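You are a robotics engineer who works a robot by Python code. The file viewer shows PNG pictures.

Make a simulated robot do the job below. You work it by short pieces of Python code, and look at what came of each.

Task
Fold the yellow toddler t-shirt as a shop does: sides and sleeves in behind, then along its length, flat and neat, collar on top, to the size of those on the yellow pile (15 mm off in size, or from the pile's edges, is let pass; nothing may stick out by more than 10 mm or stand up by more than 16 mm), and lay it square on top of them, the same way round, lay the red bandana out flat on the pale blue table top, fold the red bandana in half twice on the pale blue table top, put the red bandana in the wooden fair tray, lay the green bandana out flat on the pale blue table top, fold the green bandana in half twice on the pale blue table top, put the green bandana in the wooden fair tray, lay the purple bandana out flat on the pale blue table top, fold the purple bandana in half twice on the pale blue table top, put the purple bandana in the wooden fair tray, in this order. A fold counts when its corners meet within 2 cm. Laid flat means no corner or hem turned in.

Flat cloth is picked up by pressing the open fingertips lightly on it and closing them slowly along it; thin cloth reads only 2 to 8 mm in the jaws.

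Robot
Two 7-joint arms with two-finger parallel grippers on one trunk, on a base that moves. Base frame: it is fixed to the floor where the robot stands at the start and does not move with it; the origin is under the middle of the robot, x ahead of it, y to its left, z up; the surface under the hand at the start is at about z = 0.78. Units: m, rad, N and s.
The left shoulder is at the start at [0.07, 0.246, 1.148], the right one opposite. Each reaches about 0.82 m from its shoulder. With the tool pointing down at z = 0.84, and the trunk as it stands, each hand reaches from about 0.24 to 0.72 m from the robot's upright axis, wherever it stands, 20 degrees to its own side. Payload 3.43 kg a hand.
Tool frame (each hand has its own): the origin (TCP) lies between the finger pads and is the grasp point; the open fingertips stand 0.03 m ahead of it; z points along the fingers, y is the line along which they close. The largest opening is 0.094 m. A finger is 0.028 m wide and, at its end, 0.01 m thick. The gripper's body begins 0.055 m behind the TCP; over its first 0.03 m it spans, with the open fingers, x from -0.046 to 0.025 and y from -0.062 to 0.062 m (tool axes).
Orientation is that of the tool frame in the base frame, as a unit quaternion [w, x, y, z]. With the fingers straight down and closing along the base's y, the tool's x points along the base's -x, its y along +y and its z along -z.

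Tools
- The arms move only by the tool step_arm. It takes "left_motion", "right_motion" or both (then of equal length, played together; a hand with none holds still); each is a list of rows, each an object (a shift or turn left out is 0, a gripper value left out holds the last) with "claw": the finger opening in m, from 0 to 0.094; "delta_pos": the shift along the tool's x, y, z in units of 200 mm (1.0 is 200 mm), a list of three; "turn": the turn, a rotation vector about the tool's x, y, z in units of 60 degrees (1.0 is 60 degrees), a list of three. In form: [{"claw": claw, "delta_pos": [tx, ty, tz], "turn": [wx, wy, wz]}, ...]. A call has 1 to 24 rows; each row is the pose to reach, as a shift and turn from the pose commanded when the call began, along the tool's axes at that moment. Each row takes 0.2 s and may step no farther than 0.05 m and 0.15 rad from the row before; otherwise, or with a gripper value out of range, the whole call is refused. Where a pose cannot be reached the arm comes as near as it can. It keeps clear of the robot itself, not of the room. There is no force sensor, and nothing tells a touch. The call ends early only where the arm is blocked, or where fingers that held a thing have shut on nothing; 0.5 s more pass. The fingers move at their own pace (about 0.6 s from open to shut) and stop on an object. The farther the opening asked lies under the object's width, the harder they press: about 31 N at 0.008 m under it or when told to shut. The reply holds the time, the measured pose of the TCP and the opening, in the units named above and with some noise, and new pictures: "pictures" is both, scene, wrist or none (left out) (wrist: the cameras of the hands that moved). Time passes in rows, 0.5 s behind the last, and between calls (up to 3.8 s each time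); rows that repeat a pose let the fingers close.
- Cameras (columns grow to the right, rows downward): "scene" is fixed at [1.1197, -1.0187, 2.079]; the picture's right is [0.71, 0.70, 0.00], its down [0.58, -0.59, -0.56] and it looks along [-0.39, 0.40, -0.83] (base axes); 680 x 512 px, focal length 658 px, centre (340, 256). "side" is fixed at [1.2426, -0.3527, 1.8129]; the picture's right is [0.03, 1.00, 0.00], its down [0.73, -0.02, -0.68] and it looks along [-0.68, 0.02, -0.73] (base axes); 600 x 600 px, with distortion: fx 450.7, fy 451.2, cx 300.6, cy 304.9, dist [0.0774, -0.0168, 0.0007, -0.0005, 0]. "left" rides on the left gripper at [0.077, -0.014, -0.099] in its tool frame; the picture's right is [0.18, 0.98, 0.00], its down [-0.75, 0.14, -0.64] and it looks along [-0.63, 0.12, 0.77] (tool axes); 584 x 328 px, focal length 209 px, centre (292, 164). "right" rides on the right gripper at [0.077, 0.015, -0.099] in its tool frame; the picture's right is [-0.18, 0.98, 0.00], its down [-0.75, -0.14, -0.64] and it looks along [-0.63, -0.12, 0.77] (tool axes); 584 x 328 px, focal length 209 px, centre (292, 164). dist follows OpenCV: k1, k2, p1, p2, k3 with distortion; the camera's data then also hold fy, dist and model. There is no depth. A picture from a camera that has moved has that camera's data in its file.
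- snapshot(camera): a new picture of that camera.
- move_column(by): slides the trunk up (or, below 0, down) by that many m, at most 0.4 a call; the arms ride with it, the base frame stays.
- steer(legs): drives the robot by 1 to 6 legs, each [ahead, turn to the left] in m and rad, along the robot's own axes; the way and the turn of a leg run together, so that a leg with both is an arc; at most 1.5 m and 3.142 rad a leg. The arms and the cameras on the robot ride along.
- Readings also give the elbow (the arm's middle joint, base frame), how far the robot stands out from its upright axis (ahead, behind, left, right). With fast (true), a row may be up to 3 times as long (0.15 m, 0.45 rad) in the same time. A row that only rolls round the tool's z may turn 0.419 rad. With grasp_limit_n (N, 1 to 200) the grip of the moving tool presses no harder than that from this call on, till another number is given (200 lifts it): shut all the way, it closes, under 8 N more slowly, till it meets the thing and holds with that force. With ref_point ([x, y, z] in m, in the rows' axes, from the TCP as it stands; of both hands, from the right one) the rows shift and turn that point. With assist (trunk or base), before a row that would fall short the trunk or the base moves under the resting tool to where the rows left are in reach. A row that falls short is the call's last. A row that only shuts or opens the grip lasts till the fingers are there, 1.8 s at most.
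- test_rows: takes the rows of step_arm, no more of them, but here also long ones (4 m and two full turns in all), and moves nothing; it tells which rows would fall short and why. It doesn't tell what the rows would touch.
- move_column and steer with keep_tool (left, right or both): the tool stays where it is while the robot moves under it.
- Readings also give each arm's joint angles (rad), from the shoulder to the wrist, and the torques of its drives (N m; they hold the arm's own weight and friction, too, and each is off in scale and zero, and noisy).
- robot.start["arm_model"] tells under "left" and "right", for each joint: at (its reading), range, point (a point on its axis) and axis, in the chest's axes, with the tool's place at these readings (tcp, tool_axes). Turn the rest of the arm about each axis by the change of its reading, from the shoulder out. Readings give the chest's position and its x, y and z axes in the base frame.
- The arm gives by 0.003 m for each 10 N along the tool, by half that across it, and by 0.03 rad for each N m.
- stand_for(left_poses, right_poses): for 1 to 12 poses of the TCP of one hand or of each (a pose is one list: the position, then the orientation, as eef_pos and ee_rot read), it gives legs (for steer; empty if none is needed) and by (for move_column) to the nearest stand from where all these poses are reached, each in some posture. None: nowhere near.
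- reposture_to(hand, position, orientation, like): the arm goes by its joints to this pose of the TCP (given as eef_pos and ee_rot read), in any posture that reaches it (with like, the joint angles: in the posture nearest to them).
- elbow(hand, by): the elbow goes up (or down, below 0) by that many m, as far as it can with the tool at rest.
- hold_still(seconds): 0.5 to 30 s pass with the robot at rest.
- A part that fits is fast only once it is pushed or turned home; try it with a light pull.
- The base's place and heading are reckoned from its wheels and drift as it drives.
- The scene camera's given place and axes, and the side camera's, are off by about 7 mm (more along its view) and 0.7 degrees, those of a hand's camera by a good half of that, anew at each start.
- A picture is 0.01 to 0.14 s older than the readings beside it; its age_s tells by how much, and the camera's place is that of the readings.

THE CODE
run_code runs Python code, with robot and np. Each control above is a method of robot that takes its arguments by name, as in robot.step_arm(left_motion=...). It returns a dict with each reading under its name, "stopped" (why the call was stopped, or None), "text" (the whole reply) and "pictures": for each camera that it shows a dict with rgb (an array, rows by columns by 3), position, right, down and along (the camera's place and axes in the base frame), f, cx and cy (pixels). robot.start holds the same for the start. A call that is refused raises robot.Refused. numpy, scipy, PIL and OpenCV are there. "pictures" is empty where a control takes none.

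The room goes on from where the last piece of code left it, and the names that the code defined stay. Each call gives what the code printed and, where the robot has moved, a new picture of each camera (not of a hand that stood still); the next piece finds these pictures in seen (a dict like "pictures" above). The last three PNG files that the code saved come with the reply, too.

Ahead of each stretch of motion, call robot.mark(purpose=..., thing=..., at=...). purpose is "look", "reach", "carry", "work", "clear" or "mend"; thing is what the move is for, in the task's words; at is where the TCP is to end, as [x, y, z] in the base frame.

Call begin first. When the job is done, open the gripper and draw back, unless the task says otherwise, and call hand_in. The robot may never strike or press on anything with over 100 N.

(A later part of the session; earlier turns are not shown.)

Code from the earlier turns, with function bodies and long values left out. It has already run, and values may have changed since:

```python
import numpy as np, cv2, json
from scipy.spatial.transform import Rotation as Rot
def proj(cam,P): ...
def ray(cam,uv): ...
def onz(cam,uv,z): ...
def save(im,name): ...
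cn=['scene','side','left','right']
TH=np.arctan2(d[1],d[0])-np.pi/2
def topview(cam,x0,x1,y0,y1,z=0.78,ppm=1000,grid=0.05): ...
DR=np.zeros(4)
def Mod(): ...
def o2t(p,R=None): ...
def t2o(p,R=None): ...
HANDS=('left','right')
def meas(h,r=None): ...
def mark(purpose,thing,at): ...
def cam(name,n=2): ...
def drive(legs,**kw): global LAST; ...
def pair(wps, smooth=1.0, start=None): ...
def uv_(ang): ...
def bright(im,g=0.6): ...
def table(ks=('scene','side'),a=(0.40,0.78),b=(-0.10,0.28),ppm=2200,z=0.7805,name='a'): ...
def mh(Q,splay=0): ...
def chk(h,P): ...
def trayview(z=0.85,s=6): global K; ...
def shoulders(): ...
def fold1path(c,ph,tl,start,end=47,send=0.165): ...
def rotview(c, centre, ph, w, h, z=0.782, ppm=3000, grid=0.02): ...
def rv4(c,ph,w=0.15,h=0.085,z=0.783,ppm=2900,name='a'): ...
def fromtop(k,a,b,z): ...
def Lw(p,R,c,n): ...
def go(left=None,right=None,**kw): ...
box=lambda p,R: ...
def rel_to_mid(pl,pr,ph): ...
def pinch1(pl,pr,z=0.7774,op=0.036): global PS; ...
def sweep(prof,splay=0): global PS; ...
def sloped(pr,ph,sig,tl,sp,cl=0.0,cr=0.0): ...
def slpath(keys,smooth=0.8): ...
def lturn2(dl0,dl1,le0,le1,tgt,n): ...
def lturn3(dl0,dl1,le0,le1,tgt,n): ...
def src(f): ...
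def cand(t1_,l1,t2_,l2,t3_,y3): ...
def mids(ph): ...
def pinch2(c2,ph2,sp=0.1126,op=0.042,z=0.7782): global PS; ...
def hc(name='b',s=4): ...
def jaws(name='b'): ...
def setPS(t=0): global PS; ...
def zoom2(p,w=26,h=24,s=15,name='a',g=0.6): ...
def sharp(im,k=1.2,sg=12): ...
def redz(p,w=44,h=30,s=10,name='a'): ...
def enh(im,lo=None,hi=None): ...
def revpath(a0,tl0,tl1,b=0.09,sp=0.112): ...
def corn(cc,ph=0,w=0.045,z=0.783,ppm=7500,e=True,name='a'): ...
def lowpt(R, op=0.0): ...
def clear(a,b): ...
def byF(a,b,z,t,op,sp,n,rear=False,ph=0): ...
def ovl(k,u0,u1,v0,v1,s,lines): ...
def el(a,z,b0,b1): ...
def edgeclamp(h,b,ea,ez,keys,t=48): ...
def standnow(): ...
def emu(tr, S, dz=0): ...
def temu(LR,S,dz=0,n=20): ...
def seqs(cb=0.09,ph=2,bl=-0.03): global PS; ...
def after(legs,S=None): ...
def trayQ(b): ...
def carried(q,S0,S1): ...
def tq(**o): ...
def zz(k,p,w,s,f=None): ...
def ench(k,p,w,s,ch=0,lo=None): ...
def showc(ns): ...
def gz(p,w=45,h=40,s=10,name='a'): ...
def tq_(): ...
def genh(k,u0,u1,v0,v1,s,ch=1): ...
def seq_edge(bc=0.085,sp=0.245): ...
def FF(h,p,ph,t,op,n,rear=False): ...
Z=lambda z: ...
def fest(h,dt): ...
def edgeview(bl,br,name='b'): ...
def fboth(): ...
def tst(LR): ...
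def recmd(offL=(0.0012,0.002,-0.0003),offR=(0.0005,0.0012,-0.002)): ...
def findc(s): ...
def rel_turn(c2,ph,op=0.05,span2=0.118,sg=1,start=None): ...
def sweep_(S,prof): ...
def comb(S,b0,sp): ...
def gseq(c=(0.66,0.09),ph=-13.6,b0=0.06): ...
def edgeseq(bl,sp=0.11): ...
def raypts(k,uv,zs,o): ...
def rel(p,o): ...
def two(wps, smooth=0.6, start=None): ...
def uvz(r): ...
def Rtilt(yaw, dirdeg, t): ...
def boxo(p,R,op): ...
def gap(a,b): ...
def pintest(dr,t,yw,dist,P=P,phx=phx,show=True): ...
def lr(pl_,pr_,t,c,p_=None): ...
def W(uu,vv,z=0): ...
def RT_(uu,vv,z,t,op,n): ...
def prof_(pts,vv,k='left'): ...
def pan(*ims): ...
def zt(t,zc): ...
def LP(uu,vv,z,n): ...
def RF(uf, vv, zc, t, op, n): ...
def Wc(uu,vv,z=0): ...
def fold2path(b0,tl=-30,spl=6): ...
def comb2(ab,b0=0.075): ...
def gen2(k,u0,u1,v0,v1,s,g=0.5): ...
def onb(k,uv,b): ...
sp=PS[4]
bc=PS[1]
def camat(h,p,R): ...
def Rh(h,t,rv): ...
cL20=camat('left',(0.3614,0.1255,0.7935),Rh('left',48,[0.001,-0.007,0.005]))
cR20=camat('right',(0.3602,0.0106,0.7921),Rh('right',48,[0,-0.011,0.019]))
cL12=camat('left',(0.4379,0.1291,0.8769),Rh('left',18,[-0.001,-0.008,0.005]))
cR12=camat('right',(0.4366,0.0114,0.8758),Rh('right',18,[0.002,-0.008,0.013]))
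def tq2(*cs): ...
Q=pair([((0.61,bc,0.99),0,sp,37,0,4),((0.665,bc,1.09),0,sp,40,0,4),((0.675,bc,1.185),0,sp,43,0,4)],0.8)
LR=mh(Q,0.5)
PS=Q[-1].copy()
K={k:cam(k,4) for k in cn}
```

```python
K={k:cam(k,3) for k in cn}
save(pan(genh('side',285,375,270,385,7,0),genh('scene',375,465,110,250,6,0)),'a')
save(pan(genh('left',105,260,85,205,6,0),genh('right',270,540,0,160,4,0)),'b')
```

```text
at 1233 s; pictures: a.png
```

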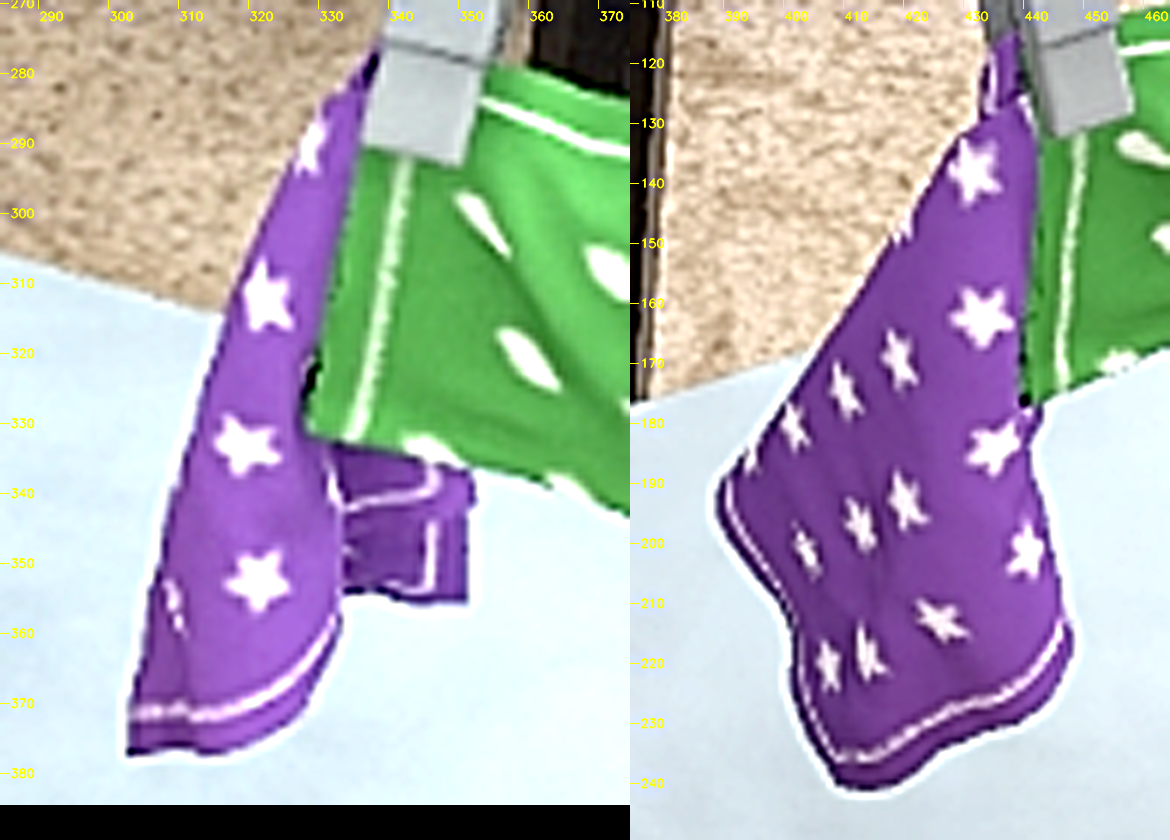

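View /workdir/runs/start0/b.png

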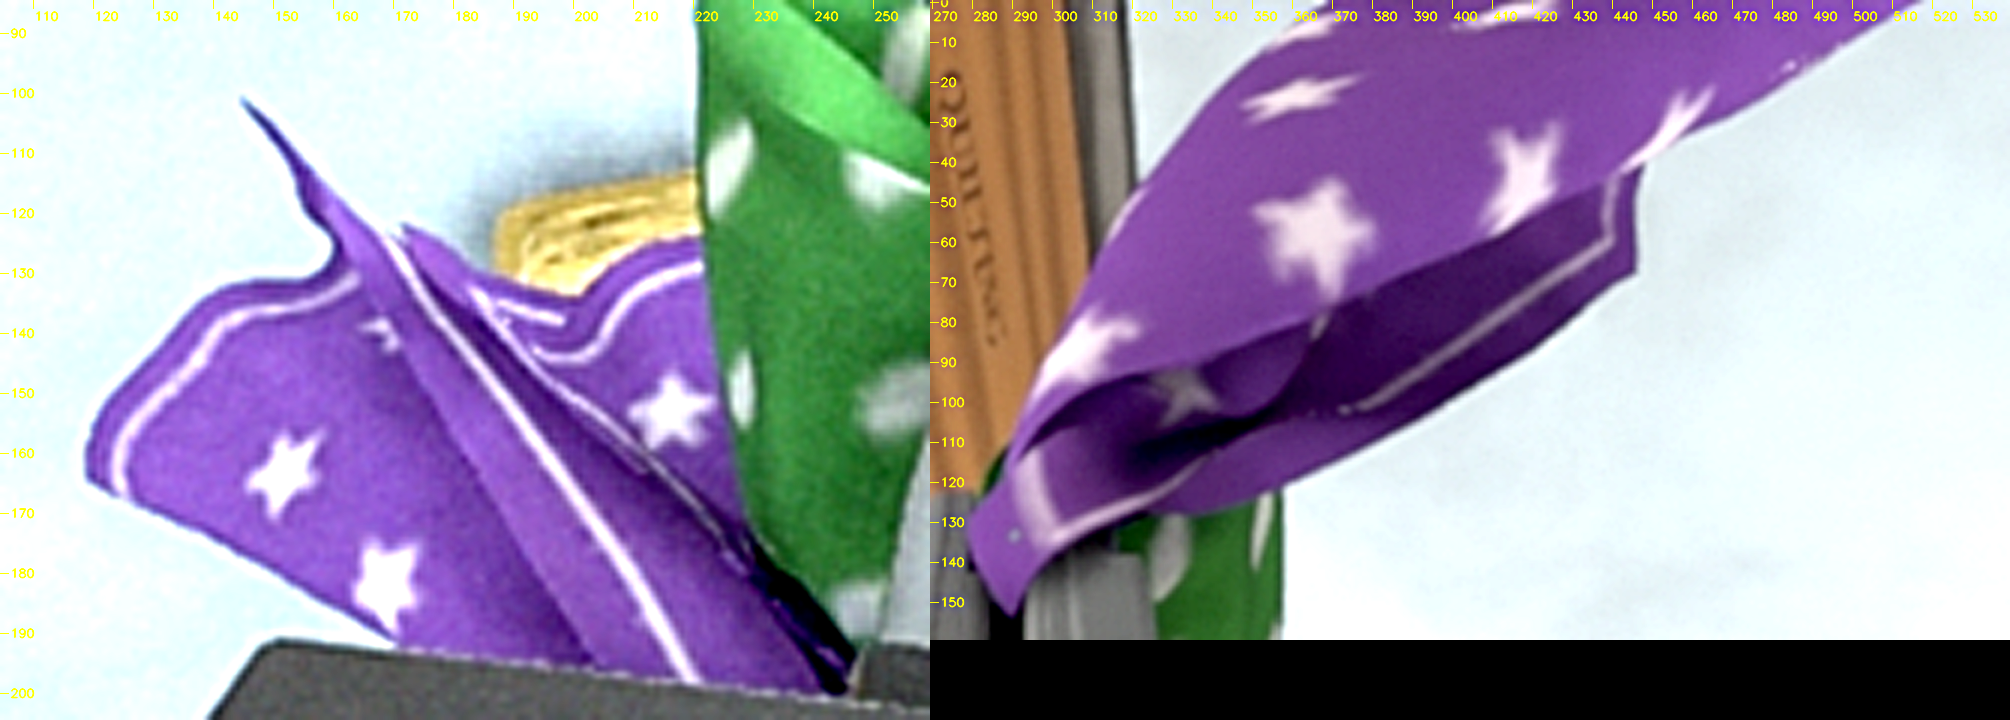

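```python
print('Pb',tq(left=(145,101),right=(446,68),side=(351.3,355.5)))
print('Pd',tq(left=(171.5,122.5),side=(352.5,341)))
print('Pc?',tq(scene=(409,241),side=(302.5,377)))
print('rear',tq(scene=(388.5,192),left=(119,163)))
print('front',tq(scene=(448,216),side=(333,361)))
for a_,b_ in(((434,138.5),(328.5,290)),((436,162.5),(322.5,312.5)),((438.5,184.5),(319.5,333)),((440,201),(321.5,352.5)),((426.5,213),(308.7,355))):print(tq(scene=a_,side=b_))
```

```text
Pb (array([0.6373, 0.051 , 0.9462]), [1.7, 1.2, 0.7])
Pd (array([0.6476, 0.0512, 1.0139]), [0.7, 0.7])
Pc? (array([ 0.7016, -0.0464,  0.8986]), [2.7, 2.7])
rear (array([ 0.5841, -0.0451,  0.9381]), [2.0, 2.0])
front (array([0.7161, 0.0243, 0.9949]), [12.0, 12.0])
(array([ 0.6712, -0.0064,  1.1773]), [0.3, 0.3])
(array([ 0.6952, -0.0086,  1.1353]), [0.1, 0.1])
(array([ 0.7141, -0.007 ,  1.0913]), [1.0, 1.0])
(array([0.7187, 0.0018, 1.0382]), [1.0, 1.0])
(array([ 0.7196, -0.0268,  1.0148]), [0.0, 0.0])
at 1233 s; pictures: none, as the robot has not moved
```

```python
print('bottom R',tq(side=(329,331.5),scene=(440,177)),'bottom L',tq(side=(389,345),scene=(497,154),left=(228,75)))
def laypath(S0,J0=(0.644,-0.412),ph=-55):
    u,v=uv_(ph);cf=np.array([*J0,0])+0.025*u+0.066*v
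    s=np.array(S0,float);c0=s[:3];ce=cf+0.082*u+Z(0.94)
    W_=[(c0+(ce-c0)*np.array([0.3,0.3,0.42]),0.7*s[3]+0.3*ph,sp,43,0,4),(c0+(ce-c0)*np.array([0.62,0.62,0.8]),0.3*s[3]+0.7*ph,sp,43,0,5),(ce,ph,sp,43,0,6)]
    Qa=pair(W_,0.8,start=s)
    Qb=pair([(cf+o*u+Z(z),ph,sp,t,0,n) for o,z,t,n in((0.085,0.906,44,3),(0.065,0.892,44,2),(0.044,0.874,43,2),(0.025,0.853,42,2),(0.010,0.833,41,2))],0.4,start=Qa[-1])
    return Qa,Qb
S0=standnow()
for legs in ([[0,-1.16],[0.11,0]],[[0,-1.16],[0.15,0]],[[0,-1.2],[0.19,0]]):
    S1=after(legs);q=carried(PS,S0,S1);Qa,Qb=laypath(q);print(np.round(S1,3),np.round(q,3));print(temu(mh(np.vstack([[q],Qa,Qb]),0.5),S1,n=24))
```

```text
bottom R (array([0.6942, 0.0079, 1.0833]), [1.1, 1.1]) bottom L (array([0.6858, 0.1353, 1.0889]), [3.9, 5.5, 3.6])
[ 2.2500e-01 -3.4000e-02 -6.3981e+01] [  0.432  -0.488   1.185 -66.463   0.106  43.      0.   ]
right hand would fall short: row 14, 15, 16, 17, 18, 19, 20, 21, 22, 23, 24 (row 14: joint 2 at its end (1 is at the shoulder); short by 0.021 m and 0.017 rad; the last pose is in reach with the trunk moved by -0.15 m; with assist the robot looks for a place from which the rows are in reach)
[  0.242  -0.07  -63.981] [  0.449  -0.524   1.185 -66.463   0.106  43.      0.   ]
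right hand would fall short: row 14, 15, 16, 17, 18, 19, 20, 21, 22, 23, 24 (row 14: the arm would meet the robot's body; short by 0.007 m and 0.0 rad; the last pose is in reach with the trunk moved by -0.1 m; with assist the robot looks for a place from which the rows are in reach)
[  0.253  -0.11  -66.273] [  0.442  -0.571   1.185 -68.755   0.106  43.      0.   ]
right hand would fall short: row 14, 15, 16, 17, 18, 19, 20, 21, 22, 23, 24 (row 14: the arm would meet the robot's body; short by 0.018 m and 0.017 rad; the last pose is in reach with the trunk moved by -0.2 m; with assist the robot looks for a place from which the rows are in reach)
at 1233 s; pictures: scene, side
```

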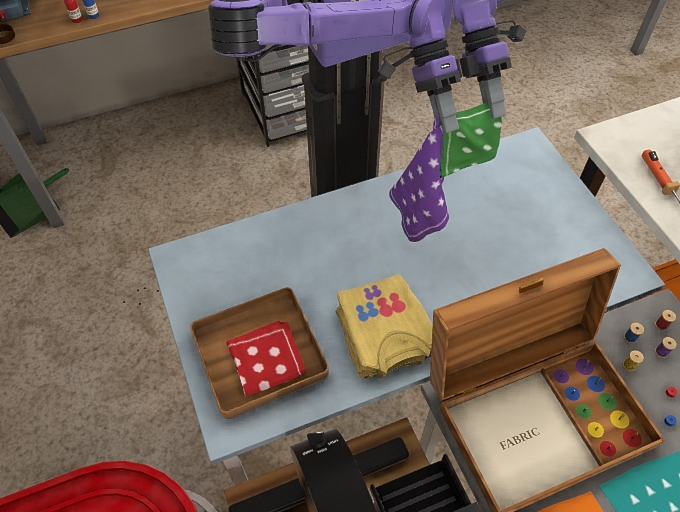

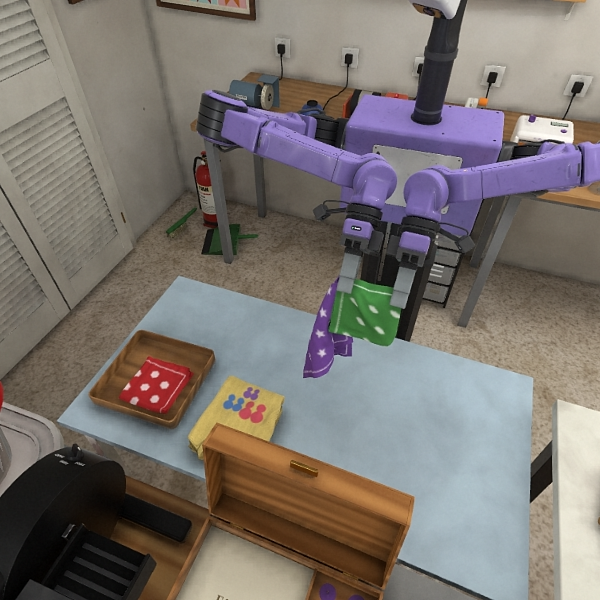

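```python
for legs in ([[0,-0.87],[0.13,0]],[[0,-0.95],[0.15,0]],[[0,-1.0],[0.16,0]]):
    S1=after(legs);q=carried(PS,S0,S1)
    Q0=pair([((0.45,-0.465,1.175),-60,sp,43,0,5)],0,start=q)
    Qa,Qb=laypath(Q0[-1]);print(np.round(S1,3),np.round(q,3));print(temu(mh(np.vstack([[q],Q0,Qa,Qb]),0.5),S1,n=24))
```

```text
[ 2.6500e-01 -3.1000e-02 -4.7365e+01] [  0.593  -0.407   1.185 -49.847   0.106  43.      0.   ]
left hand would fall short: row 5 (row 5: the arm would meet the other arm; short by 0.017 m and 0.017 rad; another posture of the arm reaches the last pose; with assist the robot looks for a place from which the rows are in reach)
right hand would fall short: row 5 (row 5: joint 4 at its end (1 is at the shoulder); short by 0.026 m and 0.035 rad; another posture of the arm reaches the last pose; 
[  0.269  -0.054 -51.949] [  0.566  -0.454   1.185 -54.431   0.106  43.      0.   ]
right hand would fall short: row 5 (row 5: joint 4 at its end (1 is at the shoulder); short by 0.013 m and 0.017 rad; another posture of the arm reaches the last pose; with assist the robot looks for a place from which the rows are in reach)
[  0.269  -0.066 -54.814] [  0.545  -0.481   1.185 -57.296   0.106  43.      0.   ]
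right hand would fall short: row 5 (row 5: joint 4 at its end (1 is at the shoulder); short by 0.004 m and 0.0 rad; another posture of the arm reaches the last pose; with assist the robot looks for a place from which the rows are in reach)
at 1233 s; pictures: scene, side
```

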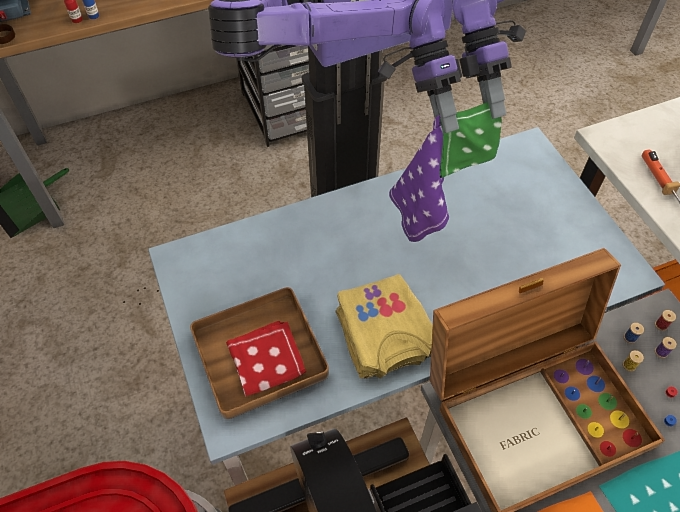

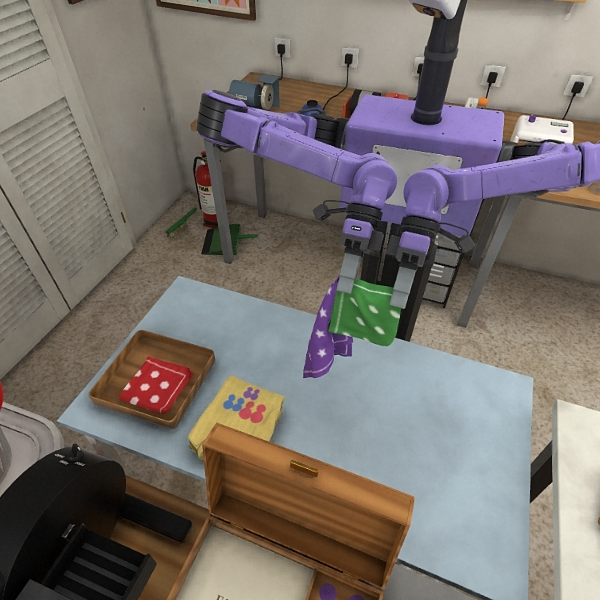

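```python
S0=standnow();mark('carry','green bandana',(0.50,-0.51,1.2))
drive([[0,-1.0],[0.16,0]]);S1=standnow();print(S1);PS=carried(PS,S0,S1);print(PS);setPS(43)
K={k:cam(k,3) for k in cn}
table(a=(0.36,1.0),b=(-0.66,-0.02),ppm=1400,z=0.79,name='a')
```

```text
[0.2256, -0.1746, -1.322] [0.51, 0.27, 0.44, 0.46]
left at [ 0.6021 -0.4288  1.2056] off mm [ 0.9  1.2 -1.3] rot [-0.001 -0.003  0.004] grip 0.0061 q [ 2.3   0.52  1.18  2.14 -1.4  -1.44  0.48]
right at [ 0.5145 -0.4871  1.2047] off mm [ 1.   3.7 -2.2] rot [-0.004 -0.003  0.018] grip 0.0101 q [ 2.11  0.61  1.35  2.19 -1.4  -1.69  0.59]
[  0.27819565  -0.07233777 -52.83279489   1.2606    ]
[  0.56899131  -0.47721005   1.185      -55.31494688   0.10621205
  43.           0.        ]
[  0.569   -0.4772   1.185  -55.3149   0.1062  43.       0.    ]
at 1242 s; pictures: scene, right, left, side, a.png
```

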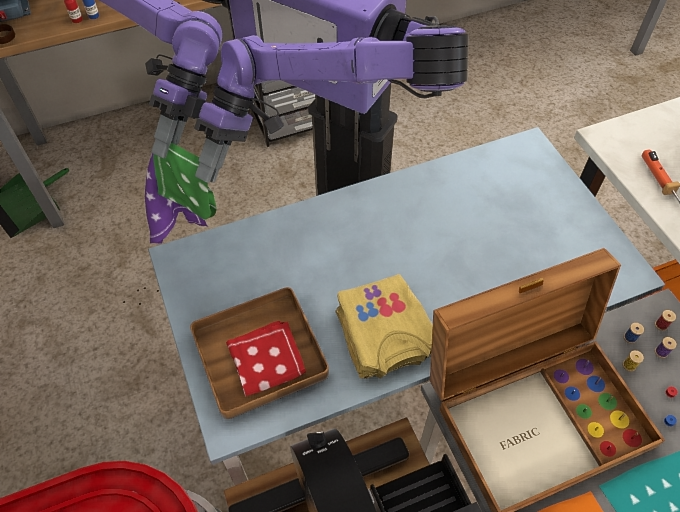

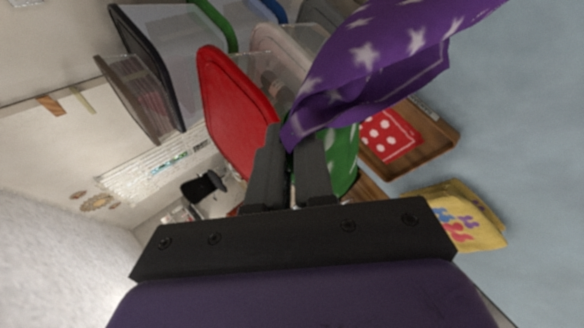

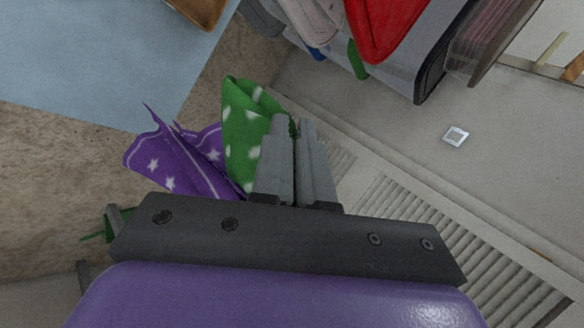

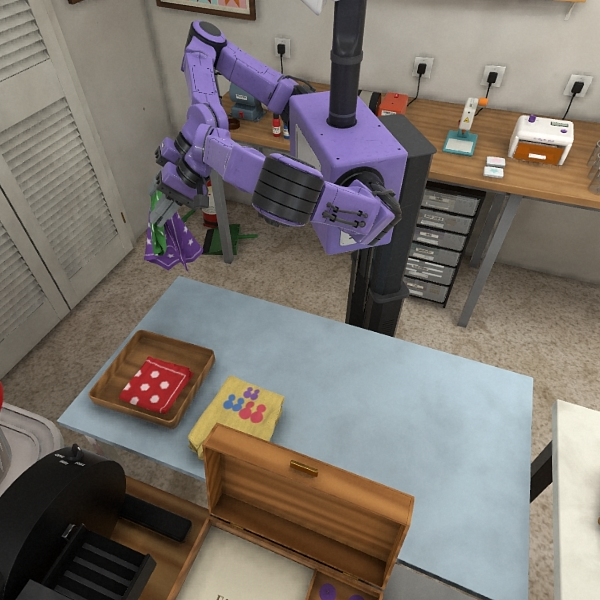

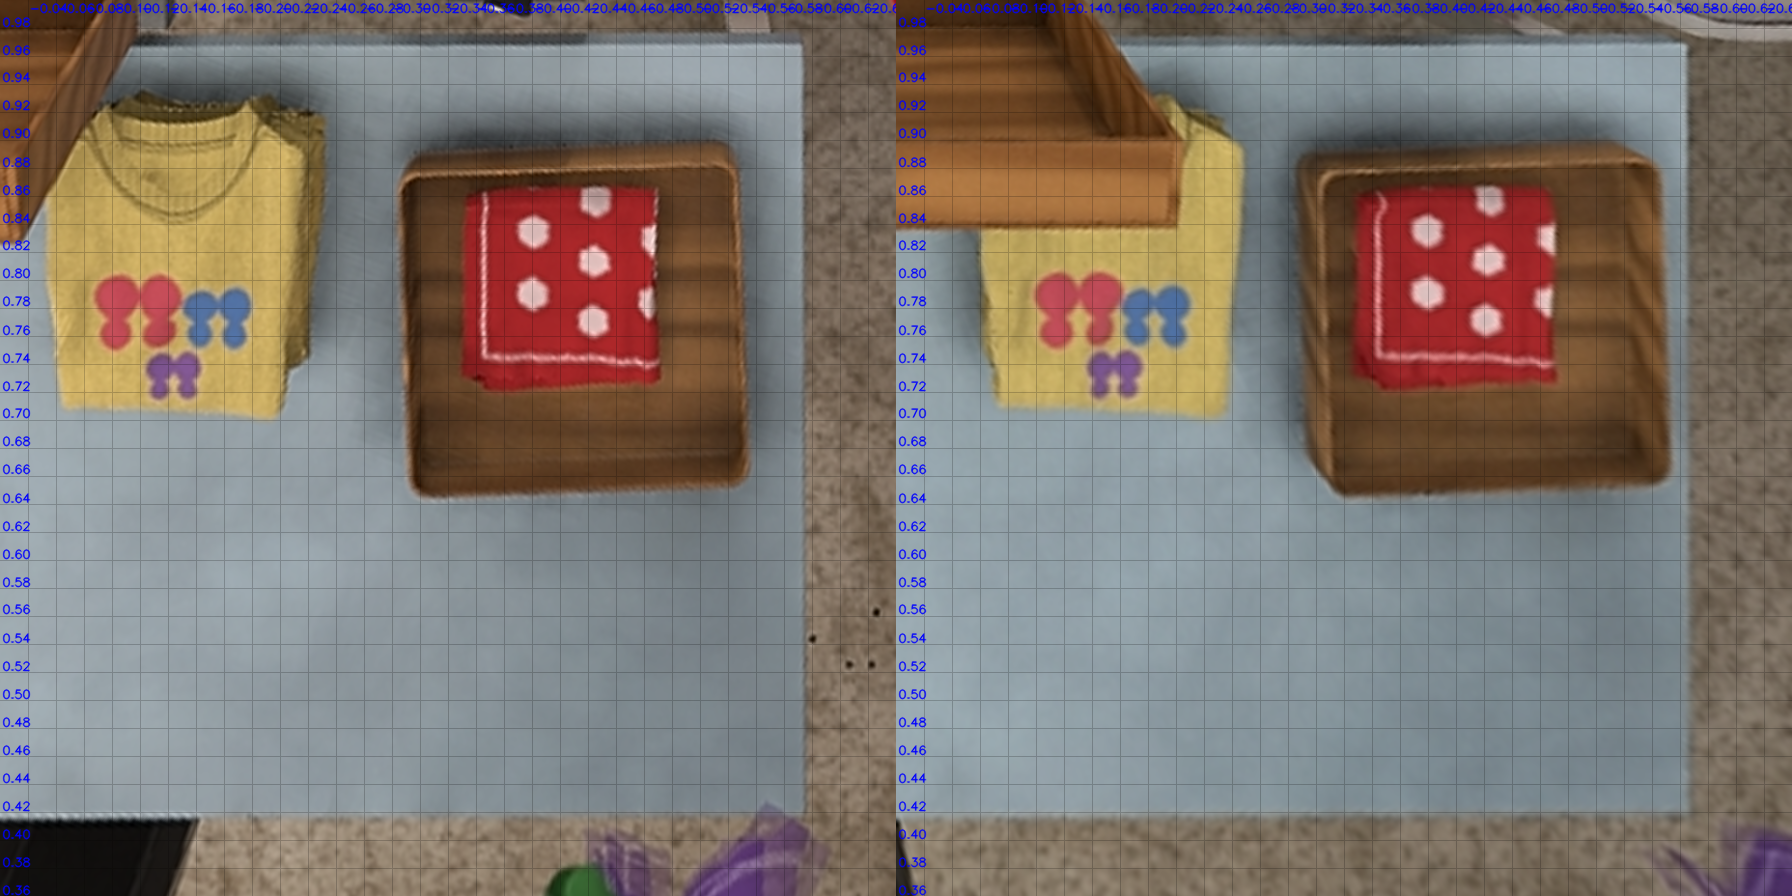

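```python
for f in (Mod,o2t,t2o,jaws,trayview):
    print(src(f))
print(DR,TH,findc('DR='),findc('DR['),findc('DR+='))
K={k:cam(k,3) for k in cn}
def fing(h,op):
    p,R=meas(h);o=[]
    for s in(-1,1):
        for y in(op/2,op/2+0.01):o.append([p+R@np.array([x,s*y,z]) for x,z in((0.014,0.008),(0.014,0.03),(-0.014,0.03),(-0.014,0.008))])
    return o
o=[]
for k in('scene','side'):
    u0,v0=proj(K[k],PS[:3]).astype(int);o.append(ovl(k,u0-45,u0+45,v0-45,v0+35,10,[(f,(255,255,0)) for h in HANDS for f in fing(h,0.008)]))
save(pan(*o),'a')
save(np.hstack([topview(K[k],0.38,0.98,-0.64,-0.04,0.78,1200,0.02) for k in HANDS]),'b')
```

```text
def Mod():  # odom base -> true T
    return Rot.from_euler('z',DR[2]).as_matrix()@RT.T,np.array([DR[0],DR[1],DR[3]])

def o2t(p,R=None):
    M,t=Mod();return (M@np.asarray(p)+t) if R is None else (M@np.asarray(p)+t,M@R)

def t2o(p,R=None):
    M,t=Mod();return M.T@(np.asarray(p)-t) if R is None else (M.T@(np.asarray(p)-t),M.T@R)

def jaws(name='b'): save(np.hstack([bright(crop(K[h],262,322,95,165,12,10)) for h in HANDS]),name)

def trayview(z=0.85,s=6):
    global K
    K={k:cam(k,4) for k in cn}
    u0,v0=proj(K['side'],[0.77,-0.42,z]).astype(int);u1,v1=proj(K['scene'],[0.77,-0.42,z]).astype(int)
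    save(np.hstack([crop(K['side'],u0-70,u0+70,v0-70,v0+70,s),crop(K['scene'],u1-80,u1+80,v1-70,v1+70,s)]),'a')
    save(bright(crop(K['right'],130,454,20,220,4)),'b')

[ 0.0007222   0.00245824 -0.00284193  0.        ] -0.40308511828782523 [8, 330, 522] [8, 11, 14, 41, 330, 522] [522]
at 1243 s; pictures: a.png, b.png
```

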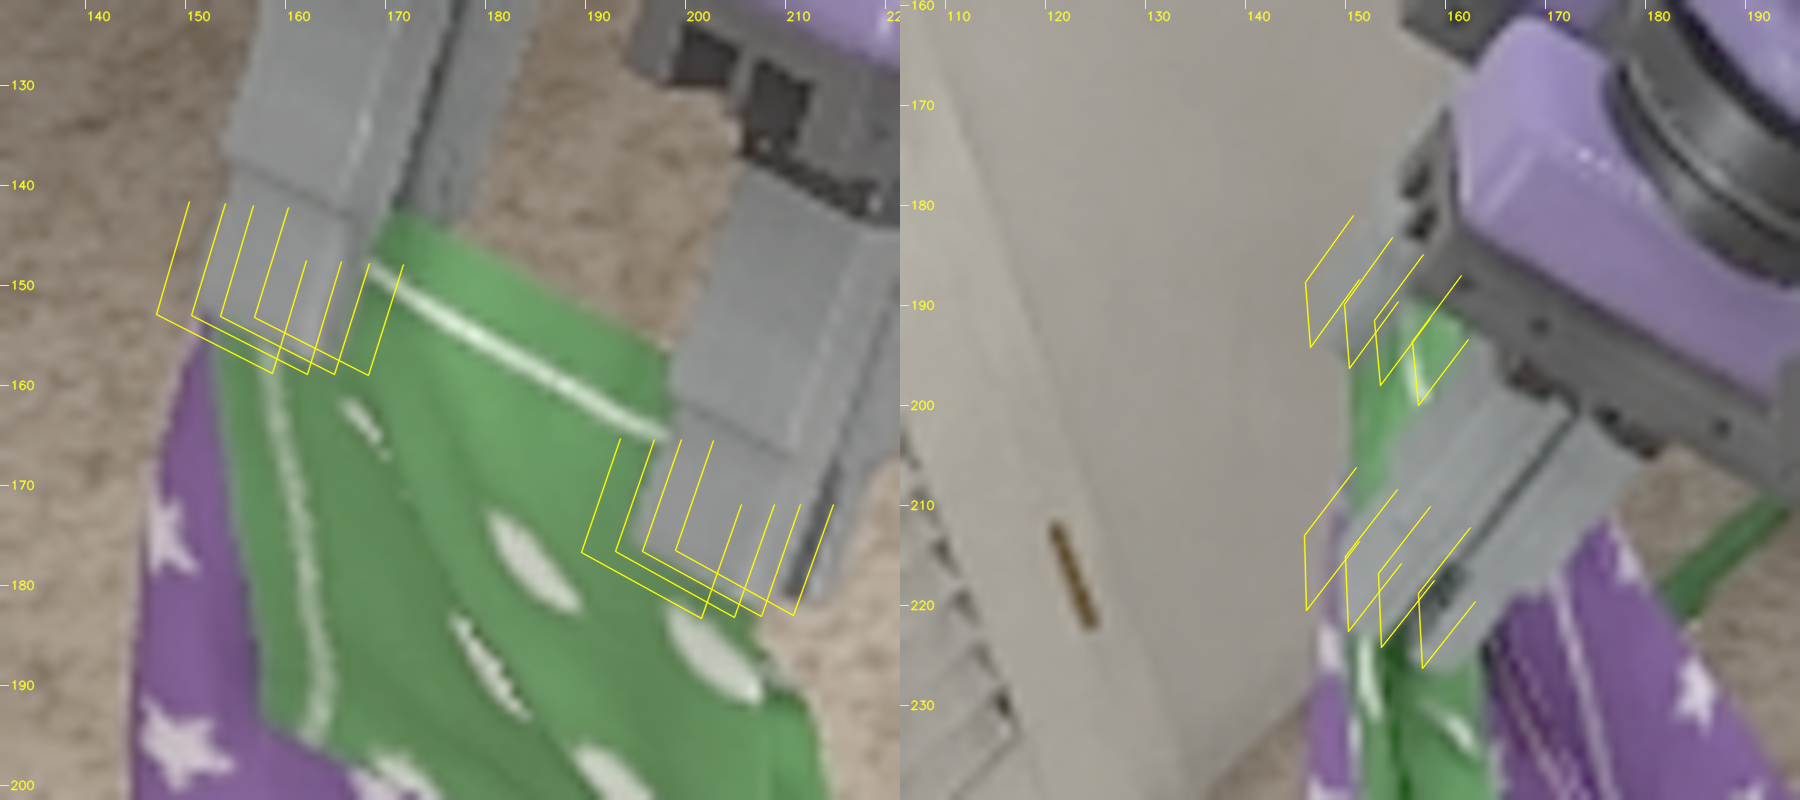

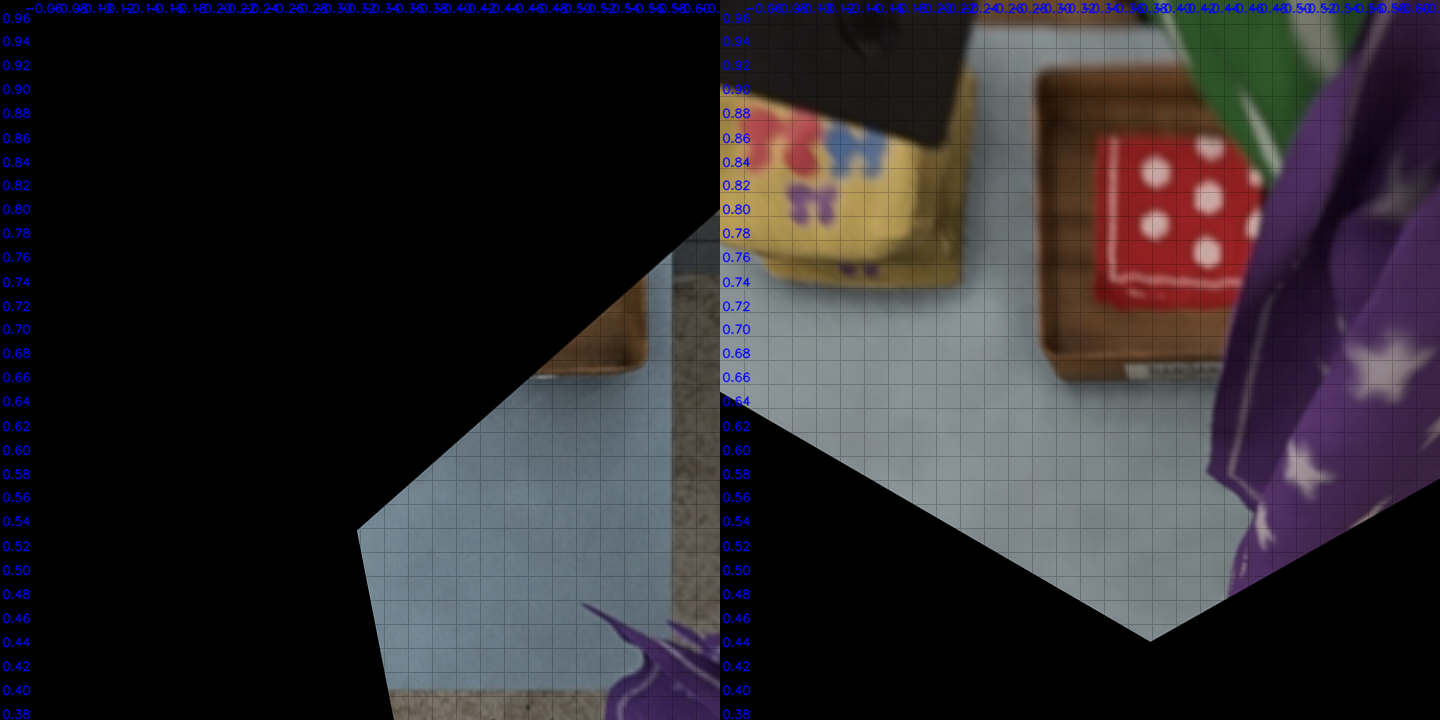

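```python
def laypath(S0,J0=(0.644,-0.415),ph=-55):
    u,v=uv_(ph);cf=np.array([*J0,0])+0.025*u+0.066*v
    s=np.array(S0,float);c0=s[:3];ce=cf+0.088*u+Z(0.935)
    W_=[(c0+(ce-c0)*np.array([0.3,0.3,0.45]),0.7*s[3]+0.3*ph,sp,43,0,5),(c0+(ce-c0)*np.array([0.62,0.62,0.85]),0.3*s[3]+0.7*ph,sp,43,0,5),(ce,ph,sp,43,0,7)]
    return pair(W_,0.8,start=s),cf
Q0=pair([((0.49,-0.475,1.18),-58,sp,43,0,4),((0.463,-0.472,1.155),-59,sp,43,0,3)],0.6)
Qa,cf=laypath(Q0[-1]);print(cf)
Q=np.vstack([Q0,Qa]);LR=mh(Q,0.5);print(chk('left',LR[0]),chk('right',LR[1]));r=tst(LR);print(r)
```

```text
[ 0.71240345 -0.39762276  0.        ]
[0.027 0.012] [0.027 0.012]
right hand would fall short: row 6, 7 (row 6: joint 4 at its end (1 is at the shoulder); short by 0.005 m and 0.0 rad; another posture of the arm reaches the last pose; with assist the robot looks for a place from which the rows are in reach)
at 1243 s; pictures: scene, side
```

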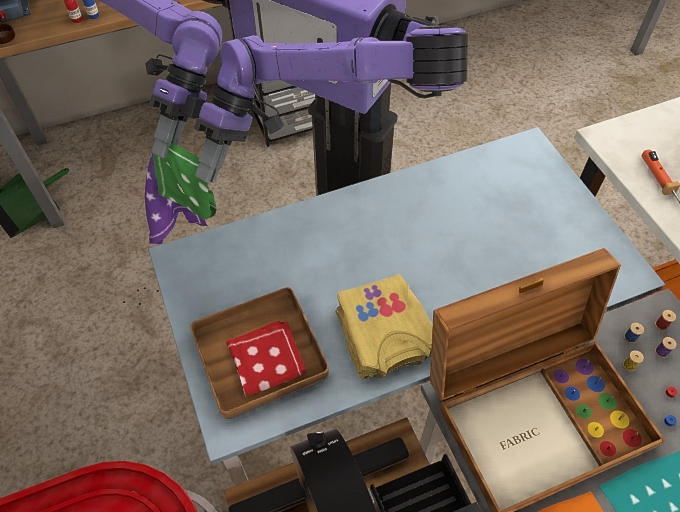

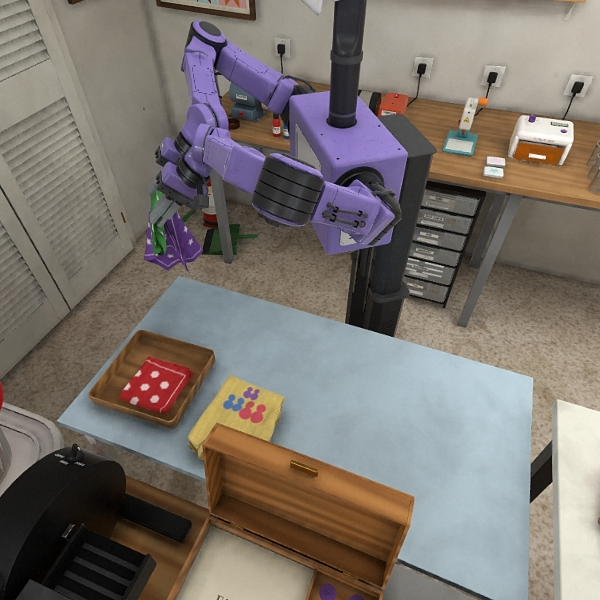

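```python
Q0=pair([((0.495,-0.478,1.175),-58,sp,39,0,4),((0.468,-0.476,1.14),-59,sp,37,0,3)],0.6)
Qa,cf=laypath(Q0[-1])
Q=np.vstack([Q0,Qa]);LR=mh(Q,0.5);print(chk('left',LR[0]),chk('right',LR[1]));r=tst(LR);print(r)
if 'every' in r:
    mark('carry','green bandana',LR[1][-1][0]);go(*LR);PS=Q[-1].copy()
    K={k:cam(k,3) for k in cn}
    gz(np.array([0.62,-0.47,0.83]),85,75,5,'a');save(pan(bright(K['left']['rgb']),bright(K['right']['rgb'])),'b')
```

```text
[0.026 0.021] [0.026 0.021]
every row is in reach
left at [ 0.7949 -0.4192  0.9582] off mm [0.  3.1 1.3] rot [-0.    -0.005  0.003] grip 0.0061 q [ 1.88  0.67  0.69  1.84 -2.35 -0.82  0.44]
right at [ 0.7074 -0.4761  0.9569] off mm [ 0.   7.5 -0. ] rot [-0.008 -0.003  0.016] grip 0.0099 q [ 1.5  -0.1   1.14  1.24 -1.97 -1.33  0.53]
at 1249 s; pictures: scene, right, left, side, a.png, b.png
```

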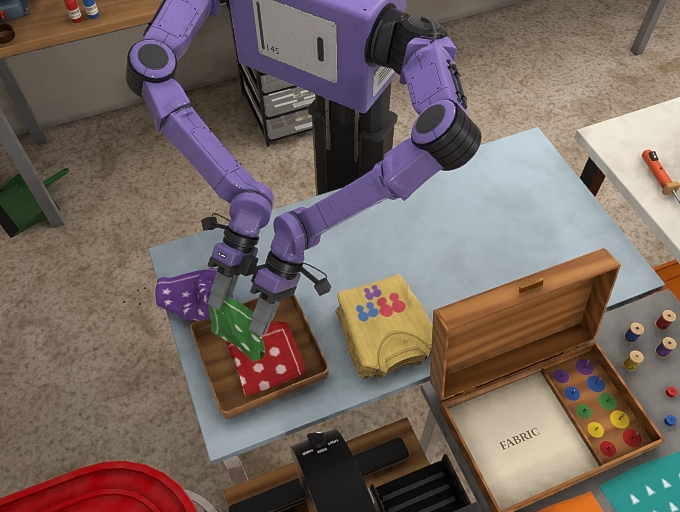

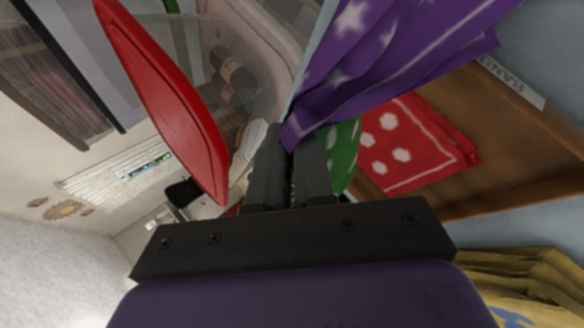

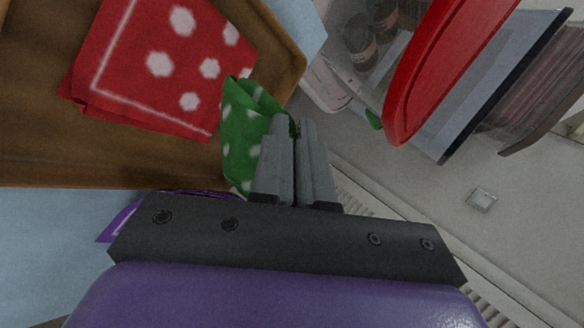

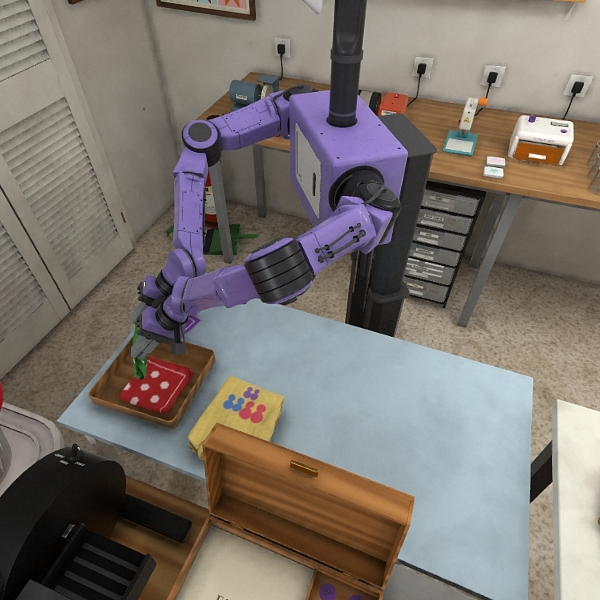

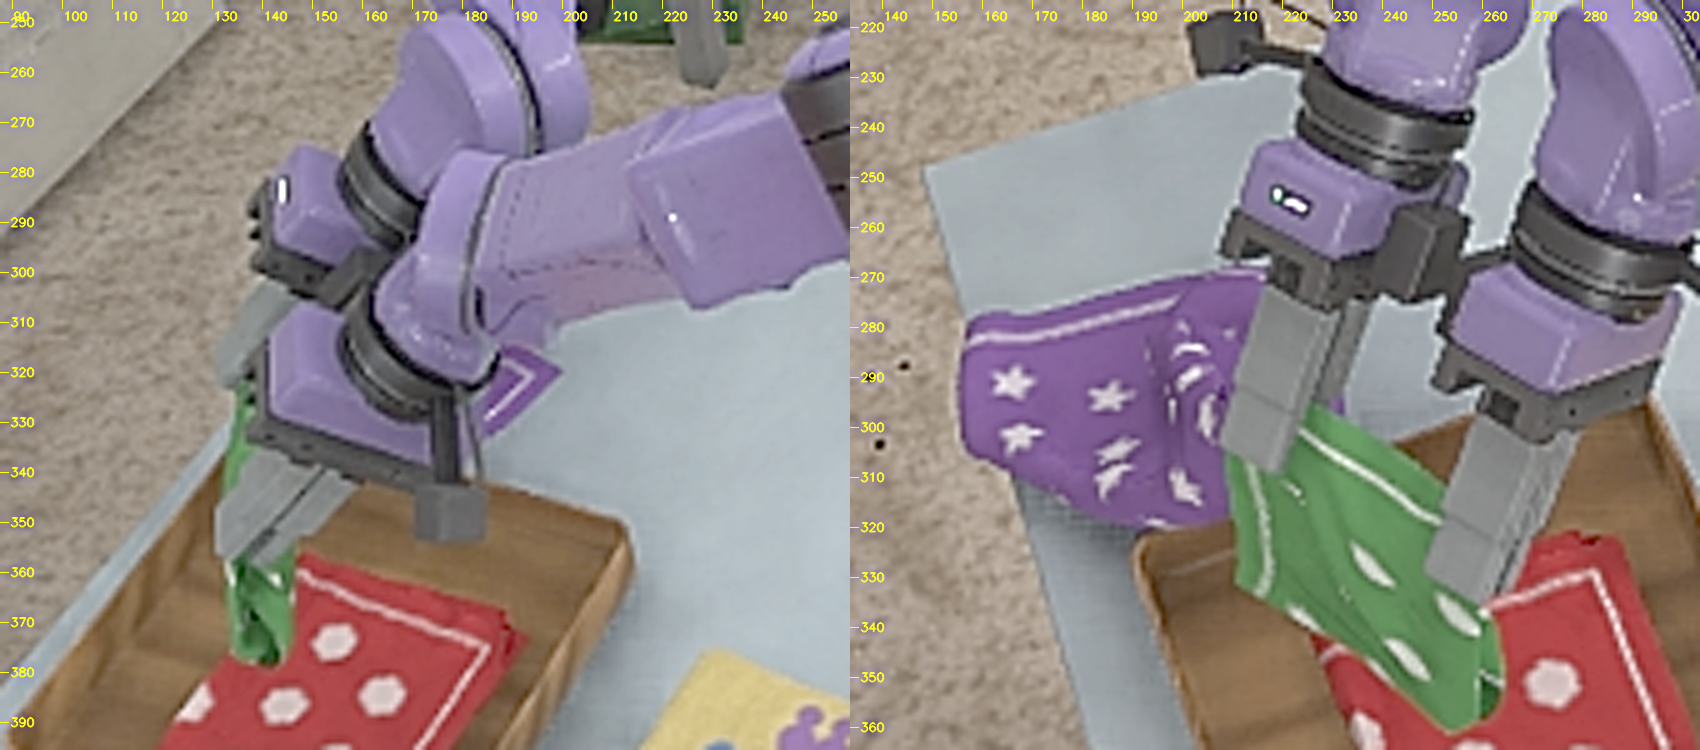

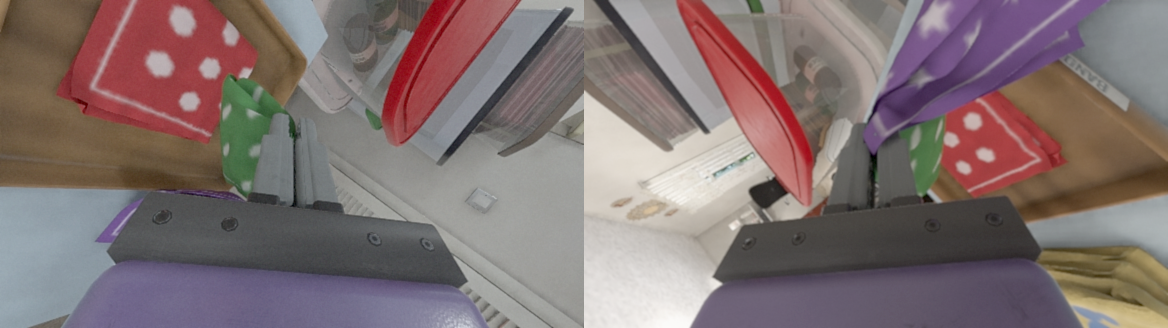

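```python
save(np.hstack([topview(K[k],0.60,0.92,-0.60,-0.28,0.817,1900,0.02) for k in ('left','right','scene')]),'a')
print('red stripe corner',tq(left=(91.5,88),right=(463,156.5),scene=(282.5,329),side=(185,375)),tq(left=(91.5,88),right=(463,156.5)),tq(scene=(282.5,329),side=(185,375)))
print('dot',tq(left=(160,63.5),right=(402,154.5)),tq(scene=(274.5,351.5),side=(164.5,386)))
print('Pb',tq(side=(199.5,320),left=(96,241)),'bottom R',tq(scene=(212,331),side=(134,342)))
print([np.round(onz(K['scene'],np.array((212,331.)),z),3) for z in(0.83,0.835,0.84)])
print('Pd ray',[np.round(onz(K['right'],np.array((499,45.)),z),3) for z in(0.78,0.80,0.82,0.84)])
save(genh('right',400,560,0,120,8,0),'b')
```

```text
red stripe corner (array([ 0.7405, -0.3689,  0.7834]), [4.2, 3.3, 3.1, 1.3]) (array([ 0.7398, -0.3701,  0.7828]), [3.6, 3.6]) (array([ 0.7445, -0.3664,  0.7903]), [0.3, 0.3])
dot (array([ 0.7881, -0.4055,  0.7868]), [2.0, 2.0]) (array([ 0.79  , -0.4002,  0.7871]), [1.6, 1.6])
Pb (array([ 0.5547, -0.4348,  0.7819]), [1.2, 1.2]) bottom R (array([ 0.7328, -0.5121,  0.8565]), [3.4, 3.4])
[array([ 0.714, -0.512,  0.83 ]), array([ 0.716, -0.512,  0.835]), array([ 0.719, -0.512,  0.84 ])]
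Pd ray [array([ 0.656, -0.435,  0.78 ]), array([ 0.651, -0.437,  0.8  ]), array([ 0.646, -0.439,  0.82 ]), array([ 0.641, -0.441,  0.84 ])]
at 1249 s; pictures: a.png, b.png
```

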